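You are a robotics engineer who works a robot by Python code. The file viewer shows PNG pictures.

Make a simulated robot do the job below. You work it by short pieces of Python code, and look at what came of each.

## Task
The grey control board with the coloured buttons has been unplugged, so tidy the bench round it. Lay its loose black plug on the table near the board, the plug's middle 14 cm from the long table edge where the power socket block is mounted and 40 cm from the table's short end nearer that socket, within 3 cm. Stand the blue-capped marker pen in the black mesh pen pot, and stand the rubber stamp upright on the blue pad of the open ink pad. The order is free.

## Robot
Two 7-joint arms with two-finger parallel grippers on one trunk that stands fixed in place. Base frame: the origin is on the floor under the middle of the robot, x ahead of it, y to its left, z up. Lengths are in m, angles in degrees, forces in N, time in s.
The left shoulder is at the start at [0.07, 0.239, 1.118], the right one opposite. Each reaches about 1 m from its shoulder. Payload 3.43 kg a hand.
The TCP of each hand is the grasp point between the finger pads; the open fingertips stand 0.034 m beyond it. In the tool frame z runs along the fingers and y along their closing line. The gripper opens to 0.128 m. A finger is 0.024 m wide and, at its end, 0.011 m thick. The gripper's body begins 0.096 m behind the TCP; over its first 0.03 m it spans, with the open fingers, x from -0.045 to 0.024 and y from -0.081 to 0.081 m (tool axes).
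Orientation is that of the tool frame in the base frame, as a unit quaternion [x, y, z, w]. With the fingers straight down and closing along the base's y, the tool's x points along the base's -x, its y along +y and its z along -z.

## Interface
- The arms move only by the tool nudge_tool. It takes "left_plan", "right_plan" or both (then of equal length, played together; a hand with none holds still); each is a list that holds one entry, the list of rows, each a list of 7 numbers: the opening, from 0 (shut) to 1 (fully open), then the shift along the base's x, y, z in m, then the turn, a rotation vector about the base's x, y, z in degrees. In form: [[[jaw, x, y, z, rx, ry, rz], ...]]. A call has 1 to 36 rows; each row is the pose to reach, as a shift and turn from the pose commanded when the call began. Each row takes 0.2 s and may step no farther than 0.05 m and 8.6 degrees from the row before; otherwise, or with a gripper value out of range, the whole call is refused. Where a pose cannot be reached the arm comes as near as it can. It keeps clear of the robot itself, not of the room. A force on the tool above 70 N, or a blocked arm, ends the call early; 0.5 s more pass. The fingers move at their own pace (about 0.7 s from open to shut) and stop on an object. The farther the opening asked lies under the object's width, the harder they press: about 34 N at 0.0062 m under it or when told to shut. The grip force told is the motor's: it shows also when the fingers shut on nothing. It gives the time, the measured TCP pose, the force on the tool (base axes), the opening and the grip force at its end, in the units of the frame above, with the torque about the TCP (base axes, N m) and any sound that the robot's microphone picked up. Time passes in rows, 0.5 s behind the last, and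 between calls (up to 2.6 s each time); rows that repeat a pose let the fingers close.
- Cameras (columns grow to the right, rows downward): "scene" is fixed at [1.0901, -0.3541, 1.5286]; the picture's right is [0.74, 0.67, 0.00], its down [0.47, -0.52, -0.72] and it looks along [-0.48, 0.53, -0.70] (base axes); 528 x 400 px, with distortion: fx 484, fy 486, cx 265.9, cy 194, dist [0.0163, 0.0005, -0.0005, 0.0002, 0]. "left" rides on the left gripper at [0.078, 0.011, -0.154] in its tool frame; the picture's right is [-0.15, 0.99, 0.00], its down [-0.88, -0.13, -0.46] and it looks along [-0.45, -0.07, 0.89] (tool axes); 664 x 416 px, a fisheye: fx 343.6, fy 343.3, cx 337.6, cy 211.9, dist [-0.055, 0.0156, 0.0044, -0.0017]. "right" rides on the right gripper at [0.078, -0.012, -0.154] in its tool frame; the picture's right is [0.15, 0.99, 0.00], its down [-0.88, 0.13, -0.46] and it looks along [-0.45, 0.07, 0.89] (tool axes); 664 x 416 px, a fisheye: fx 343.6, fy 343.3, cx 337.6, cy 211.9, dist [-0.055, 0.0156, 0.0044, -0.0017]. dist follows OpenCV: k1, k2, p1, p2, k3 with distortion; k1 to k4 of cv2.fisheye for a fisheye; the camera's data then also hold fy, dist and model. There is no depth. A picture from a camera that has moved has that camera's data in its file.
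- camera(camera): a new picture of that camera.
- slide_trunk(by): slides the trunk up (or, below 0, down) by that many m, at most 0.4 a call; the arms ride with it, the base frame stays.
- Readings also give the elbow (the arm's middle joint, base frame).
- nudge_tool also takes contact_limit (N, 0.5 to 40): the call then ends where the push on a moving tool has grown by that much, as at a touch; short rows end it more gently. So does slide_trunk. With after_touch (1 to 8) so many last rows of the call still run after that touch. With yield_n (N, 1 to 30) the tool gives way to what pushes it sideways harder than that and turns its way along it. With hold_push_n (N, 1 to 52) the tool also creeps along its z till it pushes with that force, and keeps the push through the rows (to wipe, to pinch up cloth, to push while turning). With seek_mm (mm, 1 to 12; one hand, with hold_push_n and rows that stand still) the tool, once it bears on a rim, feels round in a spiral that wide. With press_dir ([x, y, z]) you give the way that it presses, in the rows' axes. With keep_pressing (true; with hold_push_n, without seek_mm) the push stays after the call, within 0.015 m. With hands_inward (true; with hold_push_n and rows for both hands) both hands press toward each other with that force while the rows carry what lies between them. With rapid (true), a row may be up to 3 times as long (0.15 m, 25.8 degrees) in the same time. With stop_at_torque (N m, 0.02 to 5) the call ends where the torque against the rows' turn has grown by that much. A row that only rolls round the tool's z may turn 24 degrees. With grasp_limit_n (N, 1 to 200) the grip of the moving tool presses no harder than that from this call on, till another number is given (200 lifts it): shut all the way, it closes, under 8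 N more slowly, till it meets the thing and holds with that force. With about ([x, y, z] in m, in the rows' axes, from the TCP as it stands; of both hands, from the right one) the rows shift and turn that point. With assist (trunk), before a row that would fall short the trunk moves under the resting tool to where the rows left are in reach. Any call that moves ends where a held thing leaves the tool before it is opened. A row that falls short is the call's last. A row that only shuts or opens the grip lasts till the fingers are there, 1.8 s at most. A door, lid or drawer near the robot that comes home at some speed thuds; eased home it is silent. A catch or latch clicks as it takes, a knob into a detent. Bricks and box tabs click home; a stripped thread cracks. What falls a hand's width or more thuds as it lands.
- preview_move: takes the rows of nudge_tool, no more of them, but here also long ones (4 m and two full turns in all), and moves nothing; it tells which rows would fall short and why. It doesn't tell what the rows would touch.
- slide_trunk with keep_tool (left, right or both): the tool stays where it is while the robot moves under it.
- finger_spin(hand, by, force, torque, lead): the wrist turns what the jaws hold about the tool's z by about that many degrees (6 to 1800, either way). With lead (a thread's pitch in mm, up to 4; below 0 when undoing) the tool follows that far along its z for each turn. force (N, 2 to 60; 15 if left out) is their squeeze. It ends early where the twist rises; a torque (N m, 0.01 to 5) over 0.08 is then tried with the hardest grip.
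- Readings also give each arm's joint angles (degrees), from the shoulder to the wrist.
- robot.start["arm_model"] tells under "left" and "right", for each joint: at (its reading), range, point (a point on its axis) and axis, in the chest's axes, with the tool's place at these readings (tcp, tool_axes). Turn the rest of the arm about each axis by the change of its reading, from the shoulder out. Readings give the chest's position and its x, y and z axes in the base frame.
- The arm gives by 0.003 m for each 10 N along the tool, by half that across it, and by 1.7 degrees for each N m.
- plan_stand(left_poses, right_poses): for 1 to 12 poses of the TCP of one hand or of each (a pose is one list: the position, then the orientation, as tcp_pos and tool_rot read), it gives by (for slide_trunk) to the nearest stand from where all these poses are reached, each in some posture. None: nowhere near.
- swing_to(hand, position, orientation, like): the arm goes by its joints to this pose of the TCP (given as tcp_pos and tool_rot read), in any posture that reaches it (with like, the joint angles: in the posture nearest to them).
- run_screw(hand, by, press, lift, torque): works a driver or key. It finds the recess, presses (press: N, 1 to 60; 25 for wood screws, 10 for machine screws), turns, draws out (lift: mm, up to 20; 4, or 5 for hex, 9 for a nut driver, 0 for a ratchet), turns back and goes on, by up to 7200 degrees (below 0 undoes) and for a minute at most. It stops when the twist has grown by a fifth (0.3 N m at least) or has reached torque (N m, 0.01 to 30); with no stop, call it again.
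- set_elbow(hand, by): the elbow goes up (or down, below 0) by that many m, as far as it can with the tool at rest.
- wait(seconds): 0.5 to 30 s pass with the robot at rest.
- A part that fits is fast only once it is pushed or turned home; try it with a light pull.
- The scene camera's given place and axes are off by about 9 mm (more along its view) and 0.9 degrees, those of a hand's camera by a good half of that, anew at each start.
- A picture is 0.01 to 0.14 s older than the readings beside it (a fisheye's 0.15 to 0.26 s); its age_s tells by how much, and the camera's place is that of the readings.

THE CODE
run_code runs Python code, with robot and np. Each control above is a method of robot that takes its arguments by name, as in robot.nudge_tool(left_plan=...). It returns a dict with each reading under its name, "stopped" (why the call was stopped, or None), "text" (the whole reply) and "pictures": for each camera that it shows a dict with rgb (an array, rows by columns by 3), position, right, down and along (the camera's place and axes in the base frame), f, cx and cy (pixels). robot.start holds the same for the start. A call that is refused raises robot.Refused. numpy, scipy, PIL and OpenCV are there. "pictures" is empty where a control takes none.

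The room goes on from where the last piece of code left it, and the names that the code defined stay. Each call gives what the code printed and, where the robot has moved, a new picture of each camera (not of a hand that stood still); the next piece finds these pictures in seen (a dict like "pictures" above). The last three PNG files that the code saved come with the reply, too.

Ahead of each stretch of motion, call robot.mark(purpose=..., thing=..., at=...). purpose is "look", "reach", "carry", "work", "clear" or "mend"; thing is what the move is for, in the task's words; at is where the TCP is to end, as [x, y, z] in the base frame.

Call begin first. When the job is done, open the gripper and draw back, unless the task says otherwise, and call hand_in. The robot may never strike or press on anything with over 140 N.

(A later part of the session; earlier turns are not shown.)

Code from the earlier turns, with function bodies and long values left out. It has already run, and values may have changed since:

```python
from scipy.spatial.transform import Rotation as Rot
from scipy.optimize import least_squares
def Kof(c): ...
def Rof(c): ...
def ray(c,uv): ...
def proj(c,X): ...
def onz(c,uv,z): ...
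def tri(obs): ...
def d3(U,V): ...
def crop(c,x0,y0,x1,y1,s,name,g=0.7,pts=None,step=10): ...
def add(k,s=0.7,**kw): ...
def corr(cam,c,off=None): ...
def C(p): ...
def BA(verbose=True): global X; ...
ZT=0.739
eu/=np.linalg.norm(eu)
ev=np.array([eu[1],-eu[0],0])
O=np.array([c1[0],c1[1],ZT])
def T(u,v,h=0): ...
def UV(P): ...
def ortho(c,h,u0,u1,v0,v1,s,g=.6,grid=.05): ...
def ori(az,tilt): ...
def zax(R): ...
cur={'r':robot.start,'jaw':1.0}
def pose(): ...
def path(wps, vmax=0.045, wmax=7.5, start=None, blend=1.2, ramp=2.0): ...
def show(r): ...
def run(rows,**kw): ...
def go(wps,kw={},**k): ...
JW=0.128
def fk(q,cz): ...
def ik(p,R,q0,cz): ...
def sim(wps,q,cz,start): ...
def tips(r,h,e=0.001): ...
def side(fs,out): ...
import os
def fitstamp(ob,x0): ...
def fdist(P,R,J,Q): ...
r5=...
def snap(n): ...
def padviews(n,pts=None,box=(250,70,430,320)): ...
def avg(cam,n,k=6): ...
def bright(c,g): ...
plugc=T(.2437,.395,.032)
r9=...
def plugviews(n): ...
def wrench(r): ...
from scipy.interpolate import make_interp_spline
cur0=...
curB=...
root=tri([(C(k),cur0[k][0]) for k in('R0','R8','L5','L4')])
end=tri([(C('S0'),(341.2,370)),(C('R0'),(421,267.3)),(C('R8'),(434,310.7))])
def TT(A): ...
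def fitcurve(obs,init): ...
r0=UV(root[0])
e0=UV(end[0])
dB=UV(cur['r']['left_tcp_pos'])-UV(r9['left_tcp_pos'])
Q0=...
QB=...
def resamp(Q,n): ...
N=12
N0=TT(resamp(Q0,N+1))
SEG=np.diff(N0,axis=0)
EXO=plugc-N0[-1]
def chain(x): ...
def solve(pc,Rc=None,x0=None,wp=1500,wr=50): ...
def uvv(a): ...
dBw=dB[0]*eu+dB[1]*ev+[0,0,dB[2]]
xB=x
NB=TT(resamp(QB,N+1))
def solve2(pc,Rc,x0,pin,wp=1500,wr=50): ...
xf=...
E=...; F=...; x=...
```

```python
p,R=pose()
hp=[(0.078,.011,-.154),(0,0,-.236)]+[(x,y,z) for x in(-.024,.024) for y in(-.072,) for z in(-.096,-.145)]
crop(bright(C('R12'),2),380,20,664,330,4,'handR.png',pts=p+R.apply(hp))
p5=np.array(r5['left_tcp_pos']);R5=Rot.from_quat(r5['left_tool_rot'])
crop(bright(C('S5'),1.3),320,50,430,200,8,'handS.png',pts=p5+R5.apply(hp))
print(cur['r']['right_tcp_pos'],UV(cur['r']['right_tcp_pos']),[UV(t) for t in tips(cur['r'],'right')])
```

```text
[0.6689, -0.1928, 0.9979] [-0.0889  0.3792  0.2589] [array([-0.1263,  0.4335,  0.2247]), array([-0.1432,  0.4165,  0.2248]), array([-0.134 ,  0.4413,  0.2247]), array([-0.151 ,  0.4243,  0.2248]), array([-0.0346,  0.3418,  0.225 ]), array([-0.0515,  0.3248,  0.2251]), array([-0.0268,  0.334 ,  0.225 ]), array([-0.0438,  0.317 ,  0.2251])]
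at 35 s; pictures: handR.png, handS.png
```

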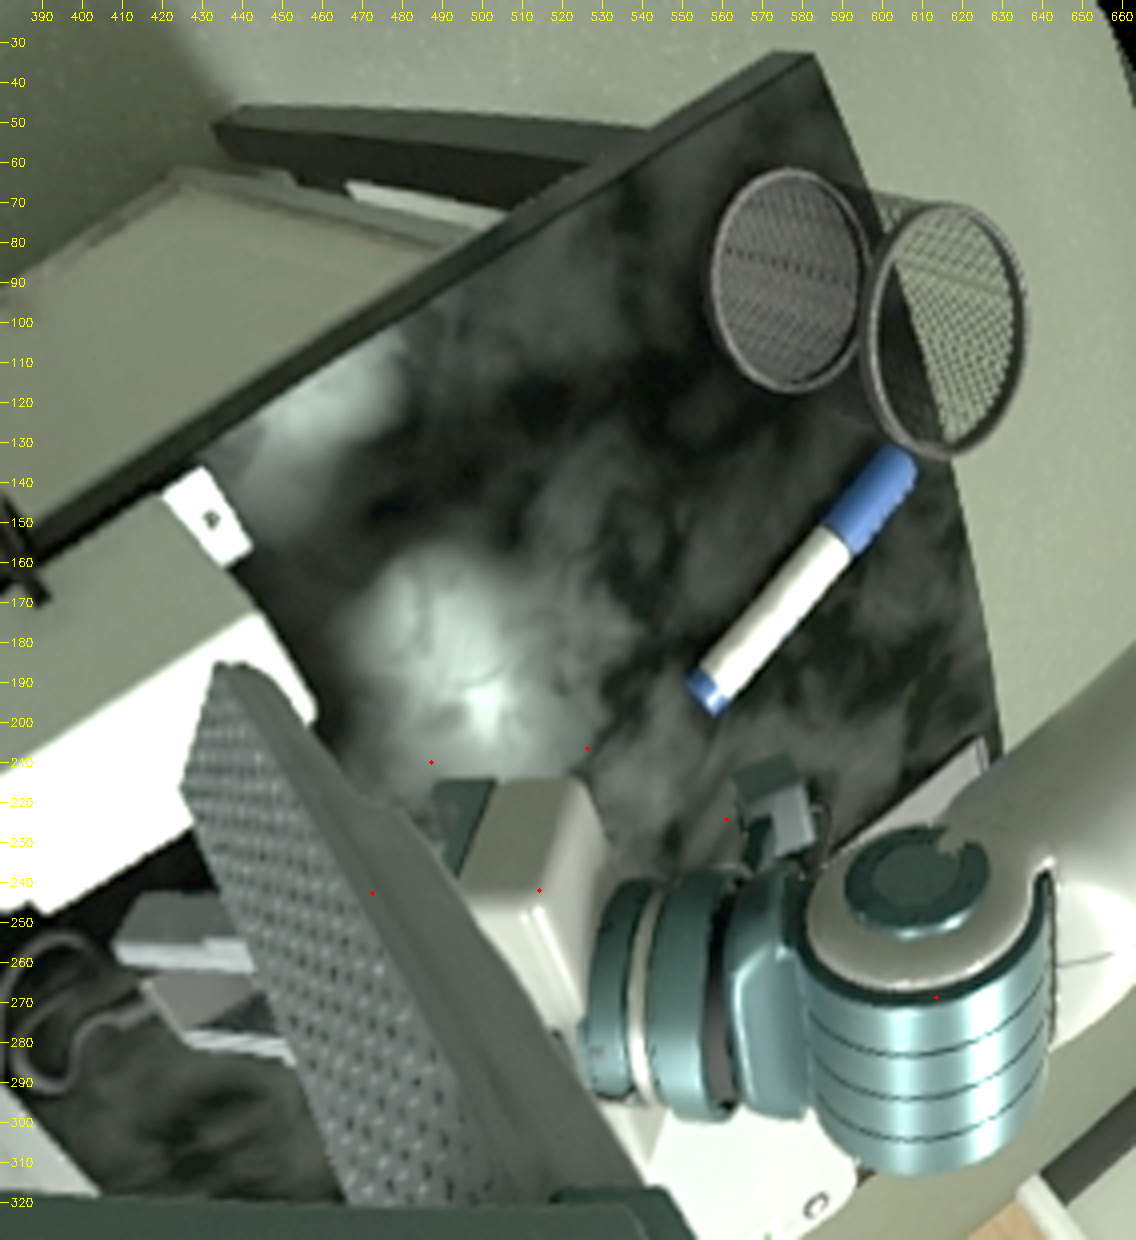

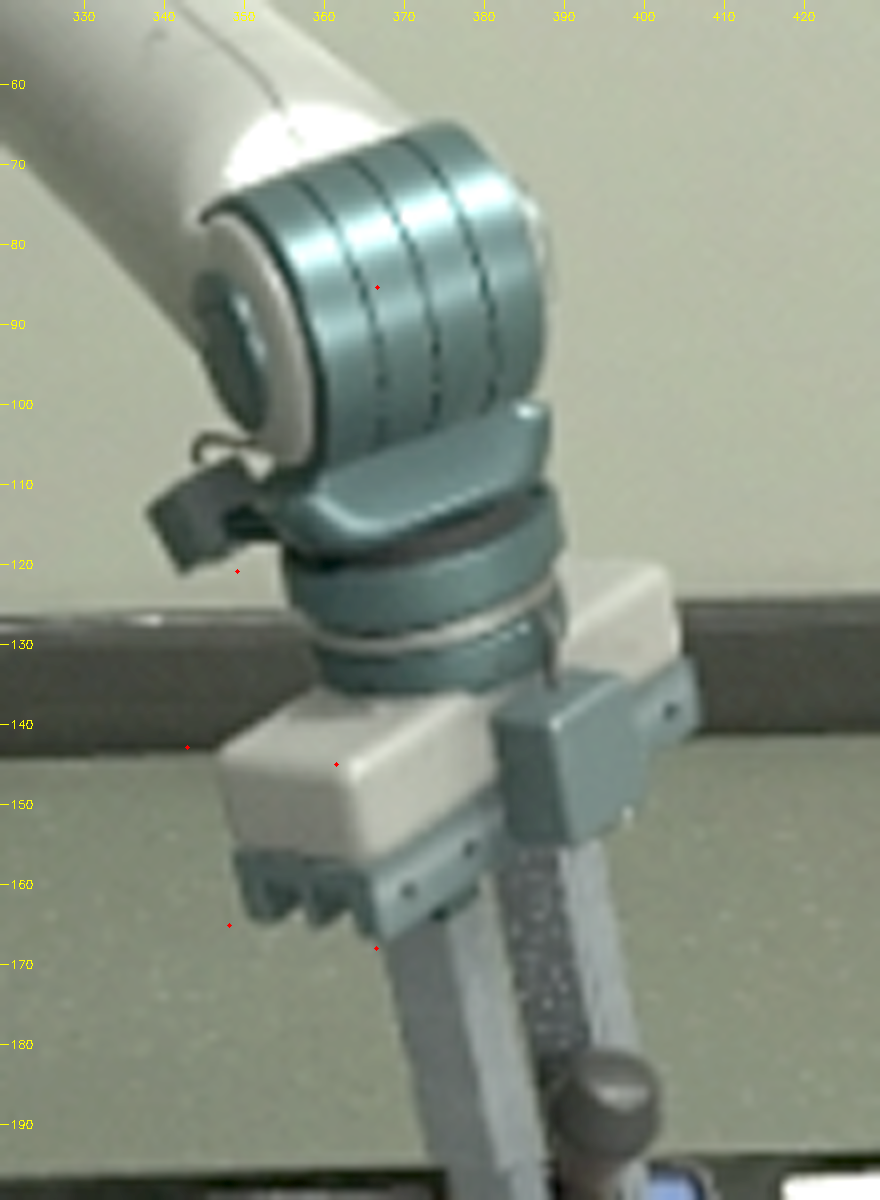

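```python
def grid(xr,yr,zr,d=.008): return np.stack(np.meshgrid(*[np.linspace(a,b,max(2,int((b-a)/d)+2)) for a,b in(xr,yr,zr)]),-1).reshape(-1,3)
cA=np.array([[-.15,.99,0],[-.88,-.13,-.46],[-.45,-.07,.89]])
def cyl(r,z0,z1): return np.array([(r*np.cos(a),r*np.sin(a),z) for a in np.linspace(0,6.28,20) for z in np.linspace(z0,z1,8)])
def handpts(w):
    return np.vstack([grid((-.012,.012),(w/2,w/2+.016),(-.11,0)),grid((-.012,.012),(-w/2-.016,-w/2),(-.11,0)),grid((-.012,.012),(w/2,w/2+.011),(0,.034)),grid((-.012,.012),(-w/2-.011,-w/2),(0,.034)),
     grid((-.024,.024),(-.068,.068),(-.139,-.096)),grid((-.045,-.02),(-.02,.02),(-.135,-.096)),np.array([.078,.011,-.154])+grid((-.02,.02),(-.017,.017),(-.034,0))@cA,grid((.03,.08),(-.01,.025),(-.18,-.15)),cyl(.036,-.19,-.139),cyl(.05,-.28,-.19)])
def UVs(P): P=np.array(P)-O;return np.stack([P@eu,P@ev,P[:,2]],1)
BOX={'socket':([0,.308,0],[.039,.41,.11]),'plate':([0,.316,0],[.048,.403,.103]),'boardback':([.093,.497,0],[.135,.95,.123]),'board':([.093,.497,0],[.32,.95,.07]),'pot':([.024,.019,0],[.105,.101,.096]),'table':([0,0,-.03],[.6,1.2,0]),'stamp':([.408,.04,0],[.442,.11,.093]),'bin':([.33,.36,0],[.42,.48,.055])}
def clear(P,R,w=.036):
    Q=UVs(P+R.apply(handpts(w)));return {k:round(float(np.linalg.norm(Q-np.clip(Q,a,b),axis=1).min()),3) for k,(a,b) in BOX.items()}
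from scipy.spatial import cKDTree
RH=cKDTree(np.array(cur['r']['right_tcp_pos'])+Rot.from_quat(cur['r']['right_tool_rot']).apply(handpts(.128)))
relp=Rot.from_quat(r9['left_tool_rot']).inv().apply(plugc-np.array(r9['left_tcp_pos']));print(relp)
q=np.array(cur['r']['left_joint angles'])
for tilt in(45,37,30):
  for az in(-20,-10,0,10,20,30,40):
    R=ori(az,tilt);P=T(.143,.388,.032)-R.apply(relp);c=clear(P,R);qq,e=ik(P,R,q,.9985)
    print(tilt,az,c['socket'],c['plate'],'right',round(RH.query(P+R.apply(handpts(.036)))[0].min(),3),'reach',round(np.linalg.norm(P-.236*zax(R)-[.07,.239,.9985]),3),np.round(qq),round(e,1))
```

```text
[ 0.0011 -0.      0.0213]
45 -20 0.0 0.0 right 0.091 reach 0.637 [ 78.  13. -76.  78.  44. -65.  47.] 0.0
45 -10 0.0 0.0 right 0.065 reach 0.64 [ 78.  10. -77.  77.  38. -72.  58.] 0.0
45 0 0.0 0.0 right 0.033 reach 0.65 [ 79.   7. -78.  75.  35. -78.  68.] 0.0
45 10 0.0 0.0 right 0.003 reach 0.667 [ 80.   3. -80.  70.  34. -84.  76.] 0.0
45 20 0.0 0.0 right 0.003 reach 0.688 [ 82.  -2. -82.  63.  34. -88.  84.] 0.0
45 30 0.0 0.0 right 0.003 reach 0.714 [ 84.  -7. -85.  53.  37. -91.  90.] 0.0
45 40 0.0 0.0 right 0.002 reach 0.743 [ 86. -14. -89.  39.  41. -91.  94.] 0.0
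37 -20 0.005 0.009 right 0.083 reach 0.663 [ 82.  11. -80.  71.  56. -67.  43.] 0.0
37 -10 0.002 0.009 right 0.057 reach 0.666 [ 83.   8. -80.  70.  51. -73.  54.] 0.0
37 0 0.002 0.009 right 0.028 reach 0.674 [ 83.   5. -81.  68.  47. -78.  64.] 0.0
37 10 0.002 0.009 right 0.002 reach 0.687 [ 84.   1. -82.  63.  46. -82.  72.] 0.0
37 20 0.002 0.009 right 0.003 reach 0.705 [ 85.  -3. -83.  57.  45. -86.  80.] 0.0
37 30 0.007 0.009 right 0.002 reach 0.727 [ 86.  -8. -85.  48.  46. -89.  86.] 0.0
37 40 0.011 0.01 right 0.001 reach 0.751 [ 87. -15. -87.  34.  49. -89.  89.] 0.0
30 -20 0.015 0.019 right 0.078 reach 0.689 [ 85.   7. -81.  63.  65. -71.  37.] 0.0
30 -10 0.013 0.019 right 0.054 reach 0.691 [ 86.   5. -82.  62.  60. -74.  48.] 0.0
30 0 0.012 0.019 right 0.03 reach 0.698 [ 86.   3. -82.  60.  57. -78.  58.] 0.0
30 10 0.012 0.019 right 0.007 reach 0.708 [ 86.  -1. -83.  56.  55. -82.  67.] 0.0
30 20 0.014 0.019 right 0.003 reach 0.723 [ 87.  -5. -83.  50.  54. -85.  74.] 0.0
30 30 0.021 0.021 right 0.003 reach 0.74 [ 88.  -9. -84.  41.  54. -87.  80.] 0.0
30 40 0.026 0.024 right 0.003 reach 0.76 [ 89. -16. -86.  26.  56. -87.  83.] 0.0
at 35 s; pictures: none, as the robot has not moved
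```

```python
def pp(u,v,h,R): return T(u,v,h)-R.apply(relp)
def check(ab,w=None):
    m={}
    for P,R,J in ab:
        ww=w if w is not None else max(J*JW,.02)
        c=clear(P,R,ww);c['right']=round(float(RH.query(P+R.apply(handpts(ww)))[0].min()),3)
        for k in c: m[k]=min(m.get(k,9),c[k])
    print(m);return m
p,R=pose();R1=ori(-38,39);R2=ori(-5,31)
rows,ab=path([(pp(.145,.386,.066,R1),R1,0),(pp(.143,.386,.062,R2),R2,0)],vmax=.012,wmax=6)
m=check(ab,.036);pv=robot.preview_move(left_plan=[rows])['text'];print(pv)
def cabviews(n):
    avg('left','L%d'%n,4);avg('scene','S%d'%n,4);avg('right','R%d'%n,4)
    crop(bright(C('R%d'%n),2.5),340,210,470,325,6,'t0.png');crop(bright(C('S%d'%n),2),225,300,345,400,7,'t1.png');side(['t0.png','t1.png'],'cab%d.png'%n);os.remove('t0.png');os.remove('t1.png')
    crop(bright(C('L%d'%n),2.5),170,80,470,300,4,'cabL%d.png'%n)
if 'every row' in pv and min(m.values())>.012:
    robot.mark(purpose='carry',thing='black plug',at=ab[-1][0].tolist())
    r=run(rows);r=robot.wait(seconds=1);cur['r']=r;print(uvv(np.array(r['left_mean force'])),uvv(np.array(r['left_torque'])));r13=r;cabviews(13)
```

```text
{'socket': 0.037, 'plate': 0.035, 'boardback': 0.079, 'board': 0.079, 'pot': 0.077, 'table': 0.024, 'stamp': 0.24, 'bin': 0.147, 'right': 0.043}
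every row is in reach
t 37.8 stopped None
left_tcp_pos: [0.8276, -0.0322, 0.8189]
left_tool_rot: [0.046, 0.963, -0.01, 0.265]
left_contact_force: [0.4, -0.4, -0.8]
left_torque: [-0.04, -0.05, -0.02]
left_grip_width: 0.0351
left_grasp_force: 19.5
left_joint angles: [88.3, 5.3, -81.7, 64.3, 59.9, -78.1, 54.2]
left_elbow: [0.5024, 0.2483, 0.9932]
left joints allow a turn about the tool's z of: [230.0, -160.0]
trunk travel left (down, up): [-0.48, 0.46]
chest position: [0.0058, -0.0015, 0.9968]
uvh [0.1369 0.3779 0.0799]
[ 0.382   0.8626 -0.24  ] [-0.0919  0.0071 -0.01  ]
at 39 s; pictures: scene, left, cab13.png, cabL13.png
```

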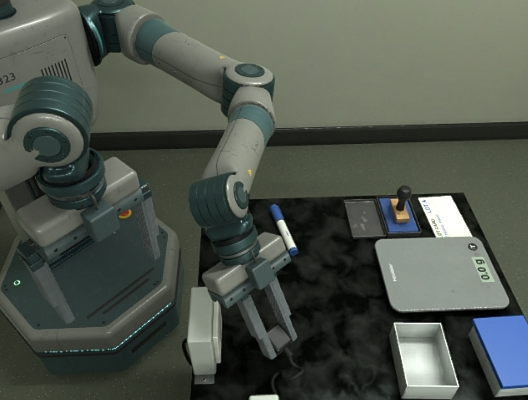

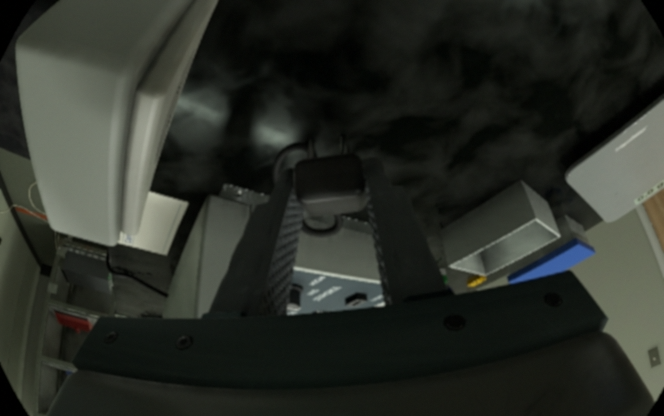

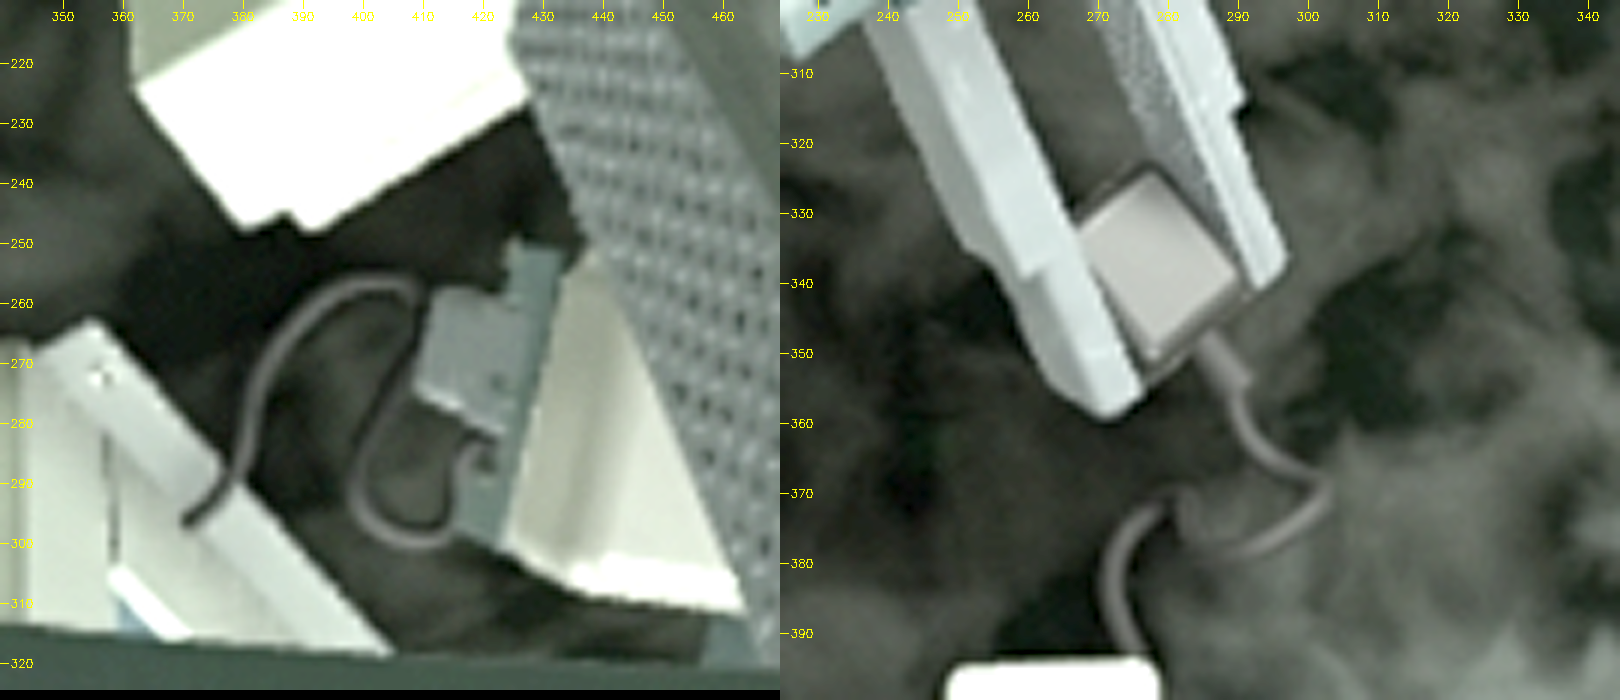

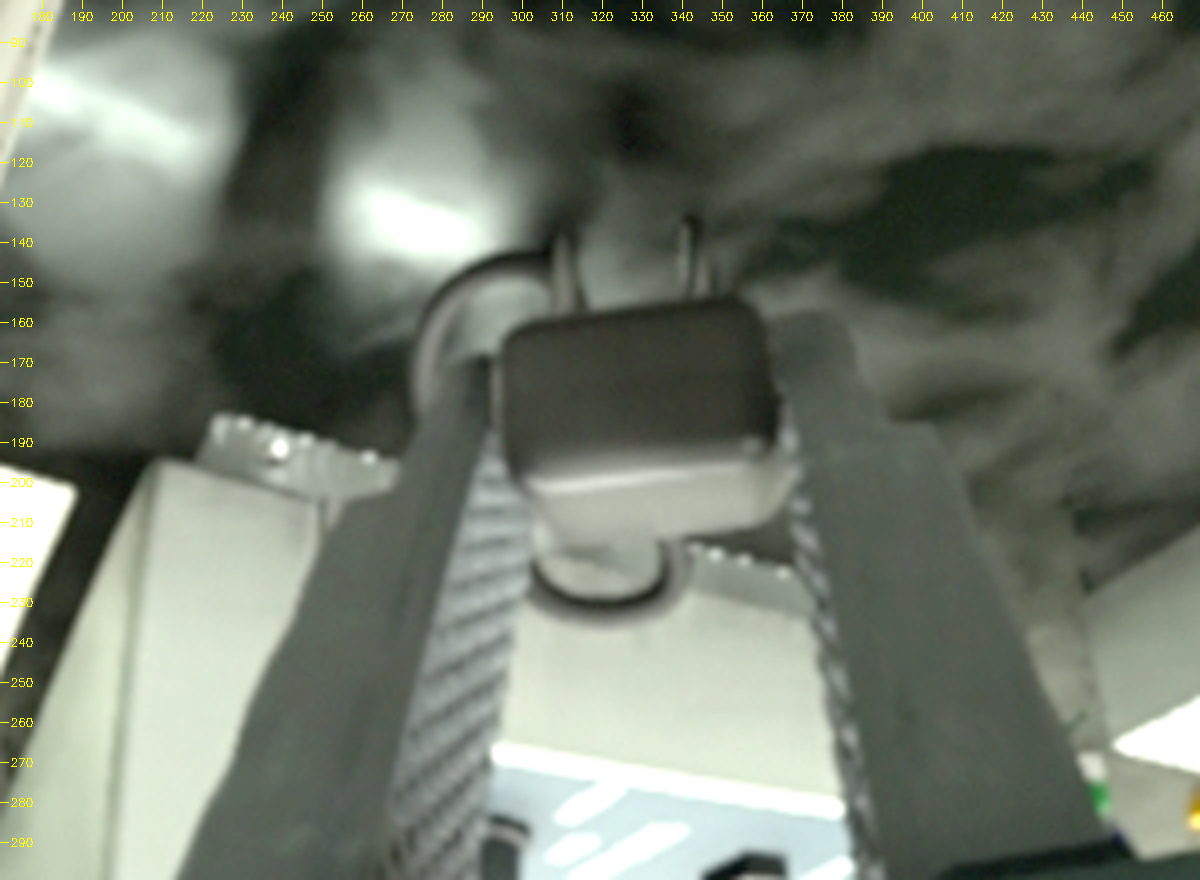

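```python
Rg9=Rot.from_quat(r9['left_tool_rot']);pinsT=Rg9.inv().apply(np.array([T(.2437+s*.0095,.396,0) for s in(-1,1)])-np.array(r9['left_tcp_pos']))
R3=ori(-5,28);Pd=pp(.141,.387,.031,R3);print(UVs(Pd+R3.apply(pinsT)))
rows,ab=path([(Pd,R3,0)],vmax=.005,wmax=3,ramp=1.5)
m=check(ab,.036);pv=robot.preview_move(left_plan=[rows])['text'];print(pv)
def feel(s=1):
    r=robot.wait(seconds=s);cur['r']=r;p,R=pose();print('F',uvv(np.array(r['left_mean force'])),'M',uvv(np.array(r['left_torque'])),'plug',UV(p+R.apply(relp)),'pins',UVs(p+R.apply(pinsT)))
if 'every row' in pv and min(m.values())>.008:
    robot.mark(purpose='carry',thing='black plug',at=Pd.tolist())
    r=run(rows,contact_limit=5);feel();r14=cur['r'];cabviews(14)
```

```text
[[0.1283 0.3866 0.0001]
 [0.1429 0.3744 0.0001]]
{'socket': 0.014, 'plate': 0.021, 'boardback': 0.078, 'board': 0.078, 'pot': 0.136, 'table': 0.015, 'stamp': 0.318, 'bin': 0.153, 'right': 0.042}
every row is in reach
t 40.9 stopped None
left_tcp_pos: [0.8284, -0.0357, 0.7893]
left_tool_rot: [0.04, 0.969, -0.012, 0.242]
left_contact_force: [0.9, -0.8, 0.0]
left_torque: [-0.01, -0.09, 0.05]
left_grip_width: 0.0351
left_grasp_force: 19.7
left_joint angles: [86.2, 3.9, -81.5, 60.7, 60.4, -77.6, 52.9]
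left_elbow: [0.5002, 0.2385, 0.9767]
left joints allow a turn about the tool's z of: [230.0, -150.0]
trunk travel left (down, up): [-0.48, 0.46]
chest position: [0.0058, -0.0015, 0.9968]
uvh [0.135  0.3809 0.0503]
F [1.3224 0.6008 0.15  ] M [-0.1061  0.0637  0.04  ] plug [0.1408 0.3879 0.031 ] pins [[0.1282 0.3877 0.0001]
 [0.1427 0.3754 0.0001]]
at 42 s; pictures: scene, left, cab14.png, cabL14.png
```

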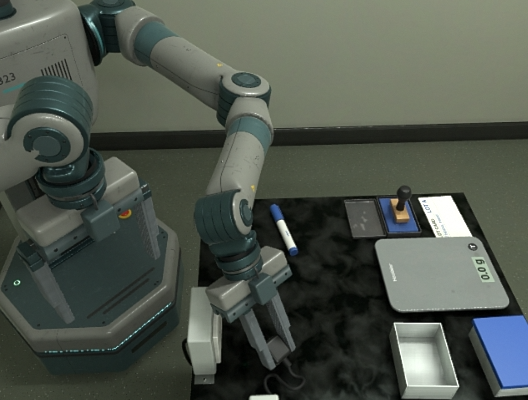

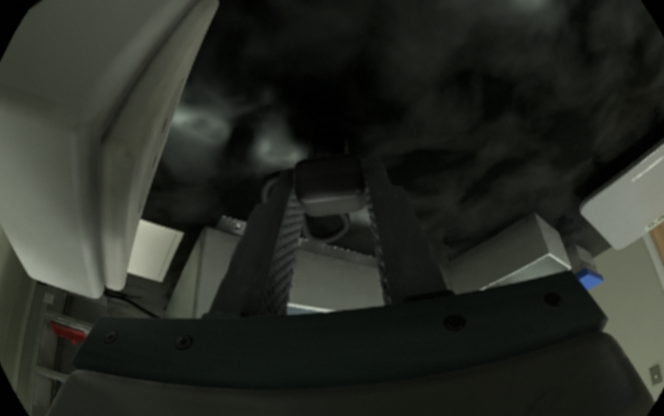

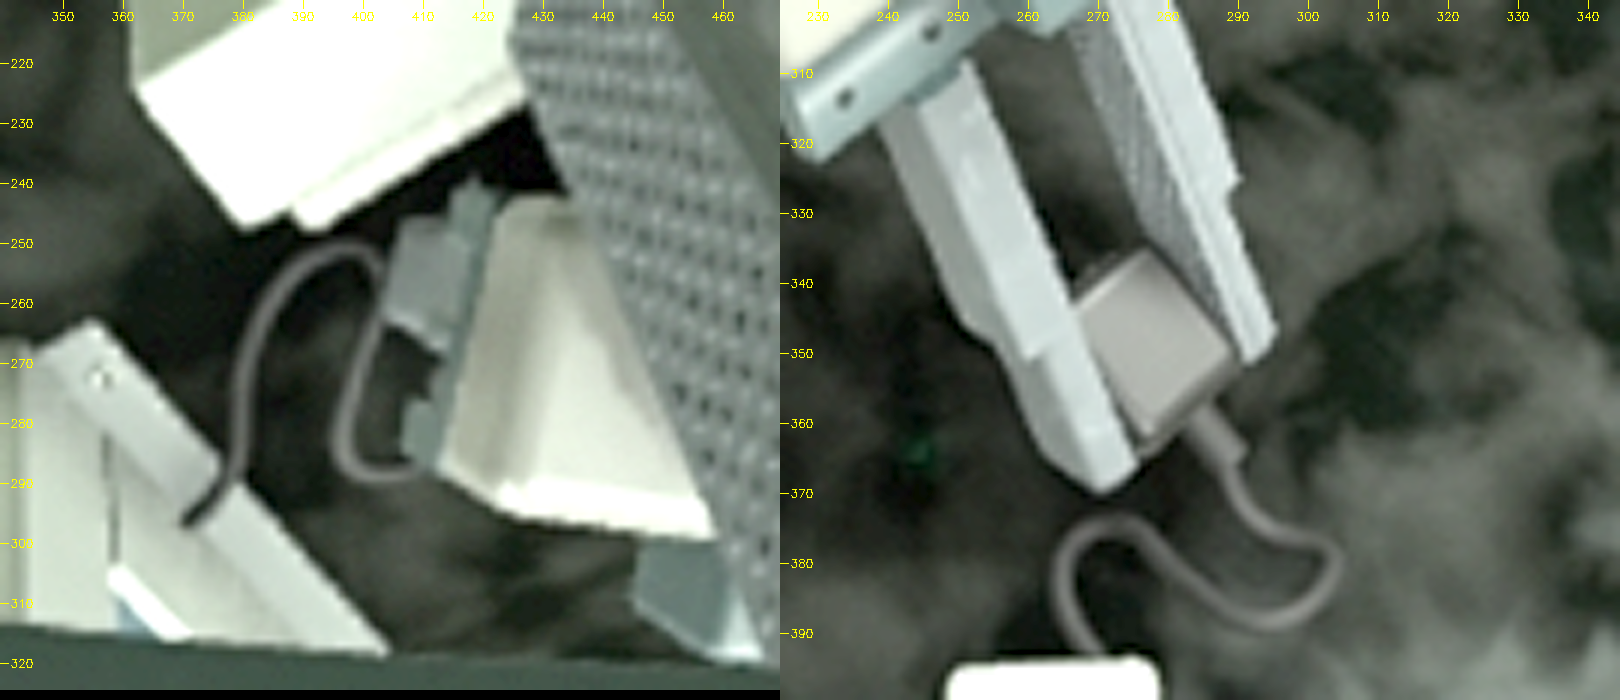

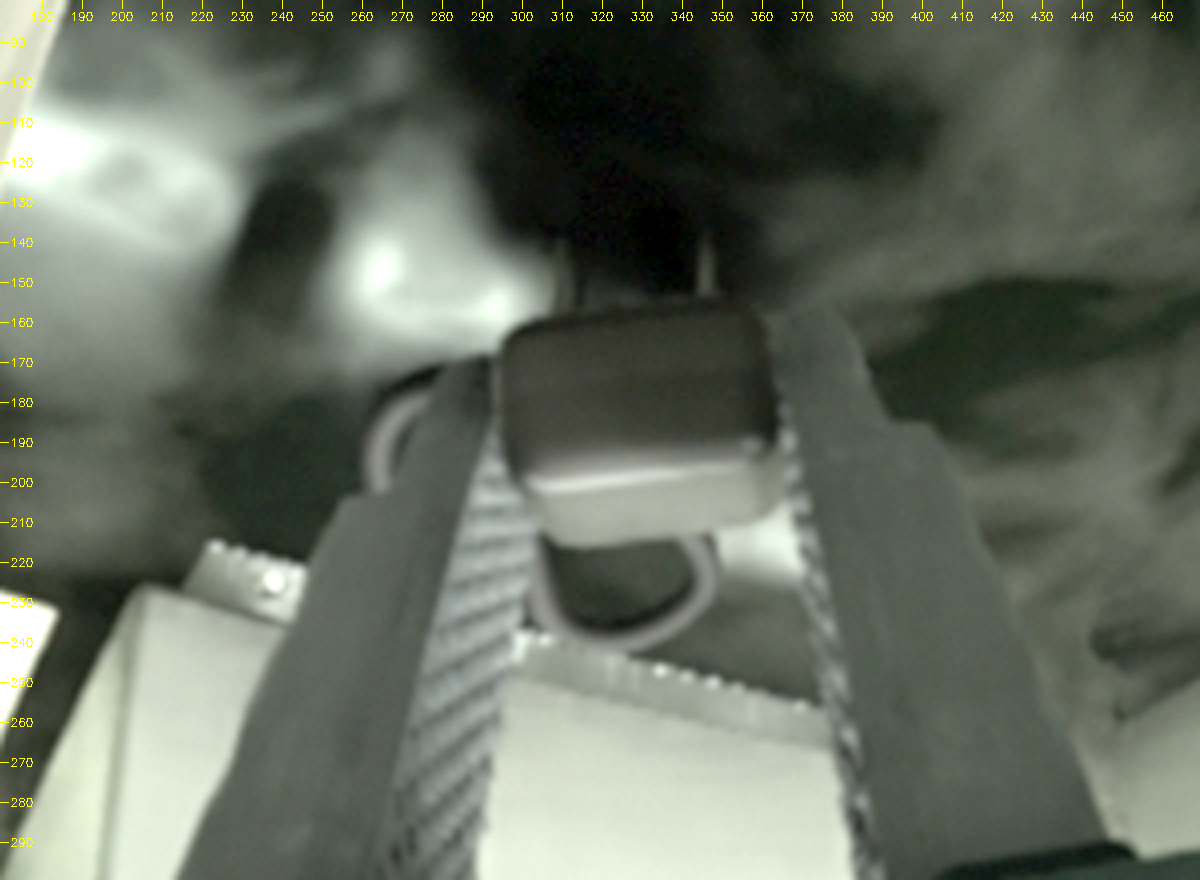

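```python
cur13={'R13':[(370,296.5),(376,293),(380,286),(382,275),(387,265),(398,257),(406,257.5),(409,262),(405,272),(400,283),(399,292),(403,298),(410,300),(414,296),(415,288)],
'S13':[(275,392),(272,384),(273,377),(277,372),(281,370.5),(283,375),(290,378.5),(297,375),(302,370),(298,367.5),(293,364),(290,358)],
'L13':[(274,180),(275,165),(282,153),(295,146.5),(305,146),(304,222),(310,230),(321,233),(333,229),(339,220),(336,213)]}
cur14={'R14':[(370,296.5),(376,293),(379.5,286),(379.5,275),(382,262),(390,253),(397,250),(402,254),(401,262),(398,272),(396,282),(400,288),(408,287.5)],
'S14':[(269.5,392),(265,384),(266,378),(272,374),(277,377),(282,383),(292,388.5),(300,385.5),(304,379.5),(301,377),(294,375),(290,371),(288.5,366.5)],
'L14':[(264,200),(263,188),(268,179),(275,175),(303,215),(305,228),(311,237),(321,241),(335,237),(344,229),(347,219),(343,213)]}
def plugpose(r):
    R=Rot.from_quat(r['left_tool_rot']);return np.array(r['left_tcp_pos'])+R.apply(relp),R*Rg9.inv()
rB={'left_tcp_pos':[.8306,-.0237,.7927],'left_tool_rot':[.35,.853,-.148,.357]};rA={'left_tcp_pos':[.8332,-.0355,.7927],'left_tool_rot':[.351,.853,-.147,.357]}
def wv(a): return a[0]*eu+a[1]*ev+np.array([0,0,a[2]])
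ST=[(rA,np.array([2.57,-.65,1.91]),np.array([-.12,-.17,.1]),None),(rB,np.array([2.23,-.47,1.89]),np.array([-.143,-.147,.093]),curB),(r13,wv([.38,.86,-.24]),wv([-.078,.007,-.015]),cur13),(r14,wv([1.32,.6,.15]),wv([-.088,.06,.045]),cur14)]
class Rod:
    def __init__(s,a,b,n,tw):
        F=TT(resamp(Q0,237));idx=np.r_[0,np.linspace(a,236-b,n).round().astype(int),236];s.F=F;s.idx=idx;s.P=F[idx];s.seg=np.diff(s.P,axis=0);s.n=n;s.tw=tw
        s.t=s.seg[1:]/np.linalg.norm(s.seg[1:],axis=1)[:,None];s.ex=plugc-s.P[-1]
    def fw(s,x):
        Ms=Rot.from_rotvec(x.reshape(-1,3)).as_matrix();M=np.eye(3);P=[s.P[0],s.P[1]];A=[M]
        for i in range(s.n): M=M@Ms[i];P.append(P[-1]+M@s.seg[i+1]);A.append(M)
        return np.array(P),P[-1]+M@s.ex,A
    def curve(s,x):
        P,c,A=s.fw(x);return np.vstack([P[i]+(s.F[s.idx[i]:s.idx[i+1]]-s.P[i])@A[i].T for i in range(s.n+1)])
    def el(s,x):
        y=x.reshape(-1,3);return (y+(np.sqrt(s.tw)-1)*(y*s.t).sum(1)[:,None]*s.t).ravel()
    def solve(s,pc,Rc,x0,wp=600,wr=20):
        def f(x):
            P,c,A=s.fw(x);return np.concatenate([s.el(x),wp*(c-pc),wr*(Rot.from_matrix(A[-1])*Rc.inv()).as_rotvec() if Rc is not None else np.zeros(3),300*np.minimum(P[:,2]-ZT-.0025,0)])
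        o=least_squares(f,x0,max_nfev=100);n=3*s.n;return o.x,wp*o.fun[n:n+3],wr*o.fun[n+3:n+6]
def evalrod(rod,verb=False):
    x=np.zeros(3*rod.n);pc,Rc=plugpose(rA)
    for fr in(.3,.6): x,F,M=rod.solve(plugc+(pc-plugc)*fr,Rc,x)
    A=[];b=[];sh=[]
    for r_,Fm,Mm,ob in ST:
        pc,Rc=plugpose(r_);x,F,M=rod.solve(pc,Rc,x);M=M+np.cross(pc-r_['left_tcp_pos'],F)
        A.append(np.r_[uvv(F)/.15,uvv(M)/.02]);b.append(np.r_[uvv(Fm+[0,0,.3])/.15,uvv(Mm)/.02])
        if ob:
            cv=rod.curve(x);sh.append(np.sqrt(np.mean(np.concatenate([np.linalg.norm(proj(C(k),cv)[None]-np.array(o)[:,None],axis=2).min(1)**2 for k,o in ob.items()]))))
    A=np.array(A);b=np.array(b);k=(A*b).sum()/(A*A).sum()
    if verb: print(k*A*([.15]*3+[.02]*3));print(b*([.15]*3+[.02]*3))
    return k,np.sqrt(((k*A-b)**2).mean()),np.round(sh,1),x
import time;t0=time.time();res=[]
for a in(15,30,45):
  for b_ in(15,35,55):
    for tw in(.3,1,5):
      k,e,sh,x=evalrod(Rod(a,b_,6,tw));res.append((e,a,b_,tw));print(a,b_,tw,round(k,3),round(e,2),sh)
print(time.time()-t0);e,a,b_,tw=min(res);evalrod(Rod(a,b_,6,tw),True)
```

```text
15 15 0.3 0.026 7.44 [ 7.3 13.2 11.7]
15 15 1 0.022 7.41 [ 6.7 12.8 10.5]
15 15 5 0.016 7.5 [ 6.6 13.2 11. ]
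15 35 0.3 0.032 7.13 [ 7.3 16.4 14.4]
15 35 1 0.019 7.45 [ 7.4 16.1 12.2]
15 35 5 0.009 7.64 [ 7.9 15.5 11.4]
15 55 0.3 0.032 7.02 [ 7.3 14.8  9.8]
15 55 1 0.029 7.17 [ 7.3 14.8 10.2]
15 55 5 0.013 7.59 [ 7.5 15.5 10.3]
30 15 0.3 0.035 6.87 [ 6.5 13.8 11.8]
30 15 1 0.027 6.9 [ 5.8 11.   8.6]
30 15 5 0.021 6.84 [ 5.2 10.4  8.1]
30 35 0.3 0.051 5.41 [ 6.3 14.3 11.9]
30 35 1 0.037 5.87 [ 6.7 12.5 10. ]
30 35 5 0.01 7.55 [ 7.4 12.2  8.7]
30 55 0.3 0.046 5.7 [ 6.6 13.3  7.6]
30 55 1 0.043 5.13 [ 6.8 12.6  7.7]
30 55 5 0.013 7.48 [ 6.9 12.9  7.9]
45 15 0.3 0.047 5.75 [5.3 9.9 7.4]
45 15 1 0.038 5.33 [5.2 9.5 6.7]
45 15 5 0.032 4.76 [6.5 7.7 7.2]
45 35 0.3 0.057 4.29 [5.2 9.1 6.3]
45 35 1 0.041 4.56 [4.9 8.4 5.6]
45 35 5 0.034 4.32 [6.3 6.8 5.8]
45 55 0.3 0.048 5.09 [ 6.8 10.5  7.1]
45 55 1 0.04 4.68 [6.4 7.2 6.4]
45 55 5 0.035 4.64 [6.5 7.5 6.3]
8.956670761108398
[[ 0.0986  1.7014  1.2978 -0.1223 -0.0079 -0.0026]
 [ 0.9608  1.6079  1.7038 -0.1509  0.0057  0.0642]
 [ 1.5023 -0.1717  0.9038 -0.0452  0.0871  0.0787]
 [ 1.9211 -0.2238  0.2957 -0.0152  0.0766  0.1009]]
[[ 1.358   2.2766  2.21   -0.2051  0.0354  0.1   ]
 [ 1.2448  1.909   2.19   -0.2051  0.0029  0.093 ]
 [ 0.38    0.86    0.06   -0.078   0.007  -0.015 ]
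 [ 1.32    0.6     0.45   -0.088   0.06    0.045 ]]
at 42 s; pictures: none, as the robot has not moved
```

```python
p,R=pose();Pd=p+wv([.0075,.0025,.0005])
robot.mark(purpose='carry',thing='black plug',at=Pd.tolist())
rows,ab=path([(Pd,R,0)],vmax=.004,ramp=1.5);r=run(rows);feel();r15=cur['r'];cabviews(15)
```

```text
t 43.1 stopped None
left_tcp_pos: [0.8352, -0.0332, 0.7892]
left_tool_rot: [0.042, 0.969, -0.012, 0.241]
left_contact_force: [1.0, 0.0, -0.6]
left_torque: [-0.04, -0.04, 0.01]
left_grip_width: 0.0351
left_grasp_force: 19.1
left_joint angles: [86.3, 3.6, -81.2, 58.9, 60.7, -77.0, 51.3]
left_elbow: [0.4987, 0.2336, 0.976]
left joints allow a turn about the tool's z of: [220.0, -160.0]
trunk travel left (down, up): [-0.48, 0.46]
chest position: [0.0057, -0.0015, 0.9968]
uvh [0.1416 0.3839 0.0502]
F [0.2758 0.3323 0.14  ] M [-0.0495  0.0212  0.02  ] plug [0.1472 0.3905 0.0306] pins [[ 0.1344  0.3901 -0.0003]
 [ 0.149   0.3779 -0.0003]]
at 44 s; pictures: scene, left, cab15.png, cabL15.png
```

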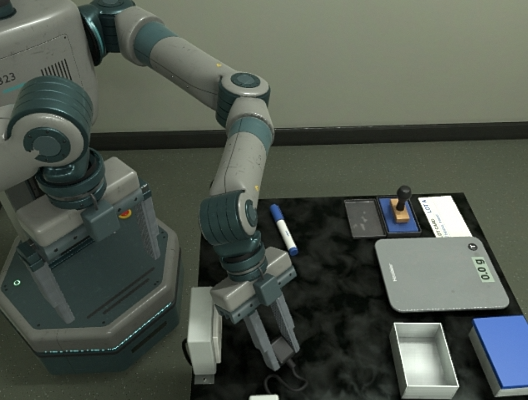

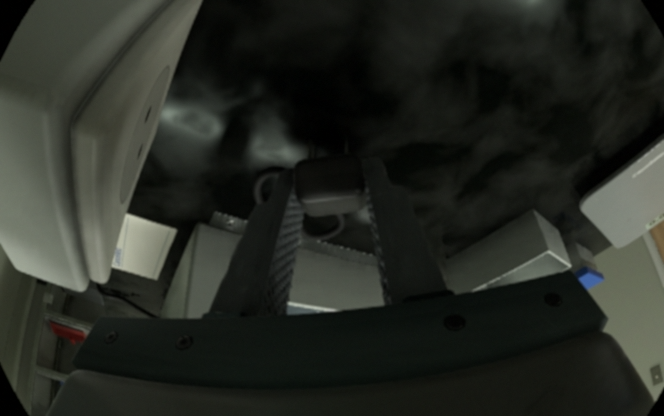

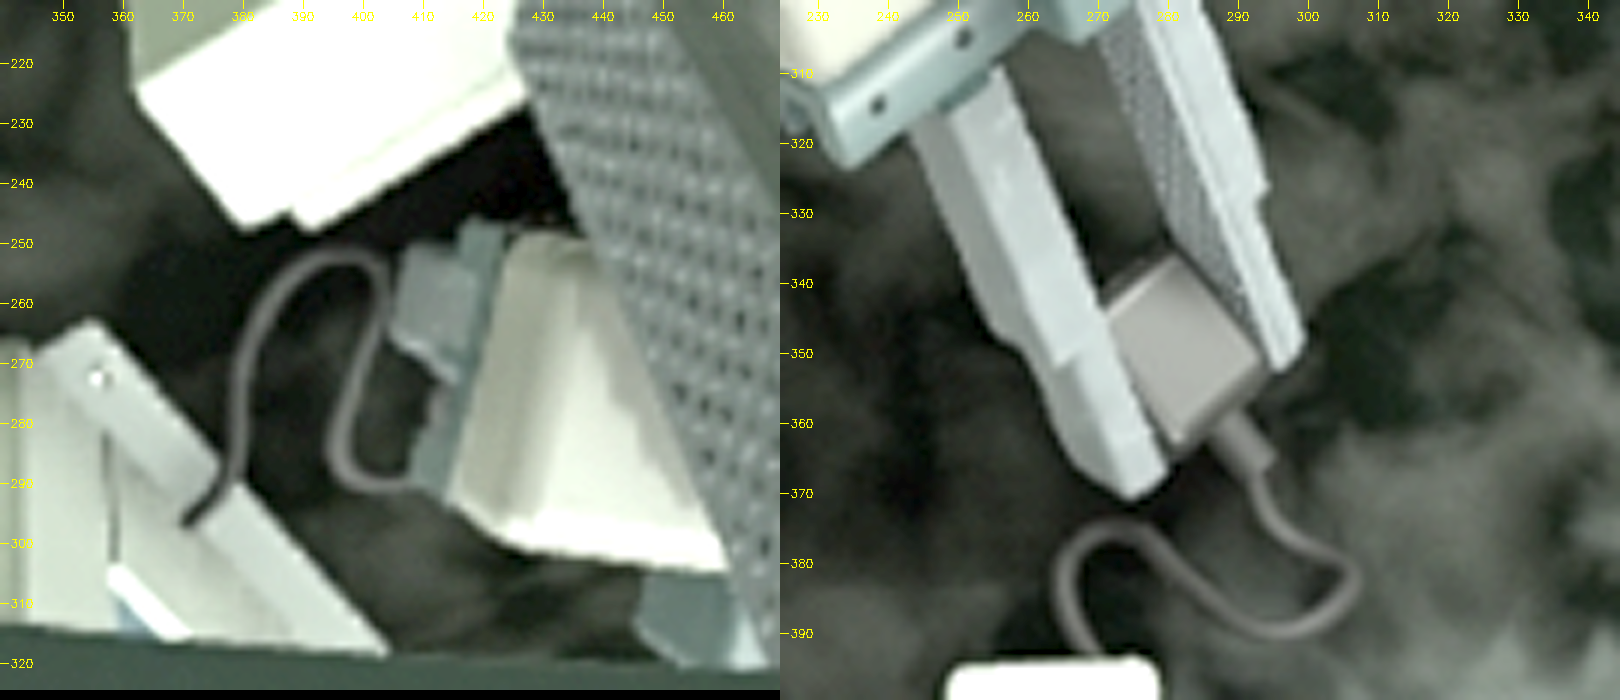

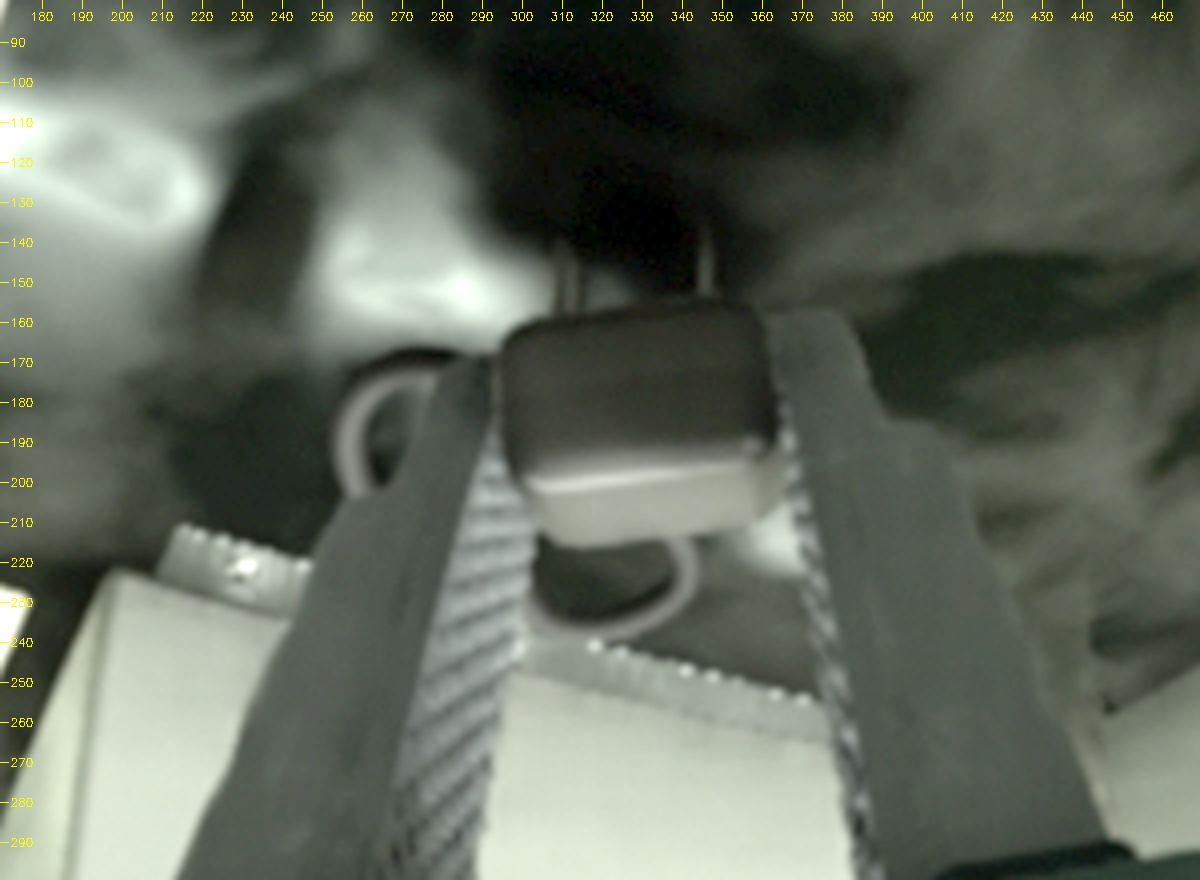

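```python
p,R=pose()
robot.mark(purpose='carry',thing='black plug',at=(p-[0,0,.001]).tolist())
r=run([[0,0,0,-.0008*(i+1),0,0,0] for i in range(6)],contact_limit=2.0)
p,R=pose();print(UVs(p+R.apply(pinsT)))
if r['stopped']:
    robot.mark(purpose='clear',thing='black plug',at=p.tolist())
    r=run([[.305,0,0,0,0,0,0],[.36,0,0,0,0,0,0]]);r16=r
cabviews(16)
```

```text
t 45.9 stopped stopped in row 6 (left hand): the force on the tool changed by as much as was asked; the commanded pose now lies on the row's line, as far along as the tool got
left_tcp_pos: [0.8348, -0.0318, 0.787]
left_tool_rot: [0.041, 0.969, -0.011, 0.242]
left_contact_force: [1.0, -0.2, 0.4]
left_torque: [-0.03, -0.05, 0.0]
left_grip_width: 0.0351
left_grasp_force: 19.6
left_joint angles: [86.1, 3.5, -81.2, 58.7, 60.6, -76.9, 51.2]
left_elbow: [0.4989, 0.2331, 0.975]
left joints allow a turn about the tool's z of: [220.0, -160.0]
trunk travel left (down, up): [-0.478, 0.462]
chest position: [0.0056, -0.0015, 0.9968]
stopped in row 6 (left hand): the force on the tool changed by as much as was asked; the commanded pose now lies on the row's line, as far along as the tool got
uvh [0.1423 0.3827 0.048 ]
[[ 0.1353  0.3893 -0.0022]
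 [ 0.1498  0.377  -0.0022]]
t 46.9 stopped None
left_tcp_pos: [0.8347, -0.0318, 0.7877]
left_tool_rot: [0.041, 0.97, -0.011, 0.241]
left_contact_force: [0.0, 0.3, 0.4]
left_mean force: [0.11, -0.27, 0.02]
left_torque: [0.0, -0.03, -0.01]
left_grip_width: 0.046
left_grasp_force: 0.2
left_joint angles: [86.1, 3.5, -81.2, 58.8, 60.6, -77.1, 51.2]
left_elbow: [0.5003, 0.2334, 0.9724]
left joints allow a turn about the tool's z of: [220.0, -160.0]
trunk travel left (down, up): [-0.478, 0.462]
chest position: [0.0056, -0.0015, 0.9968]
uvh [0.1422 0.3826 0.0487]
at 47 s; pictures: scene, left, cab16.png, cabL16.png
```

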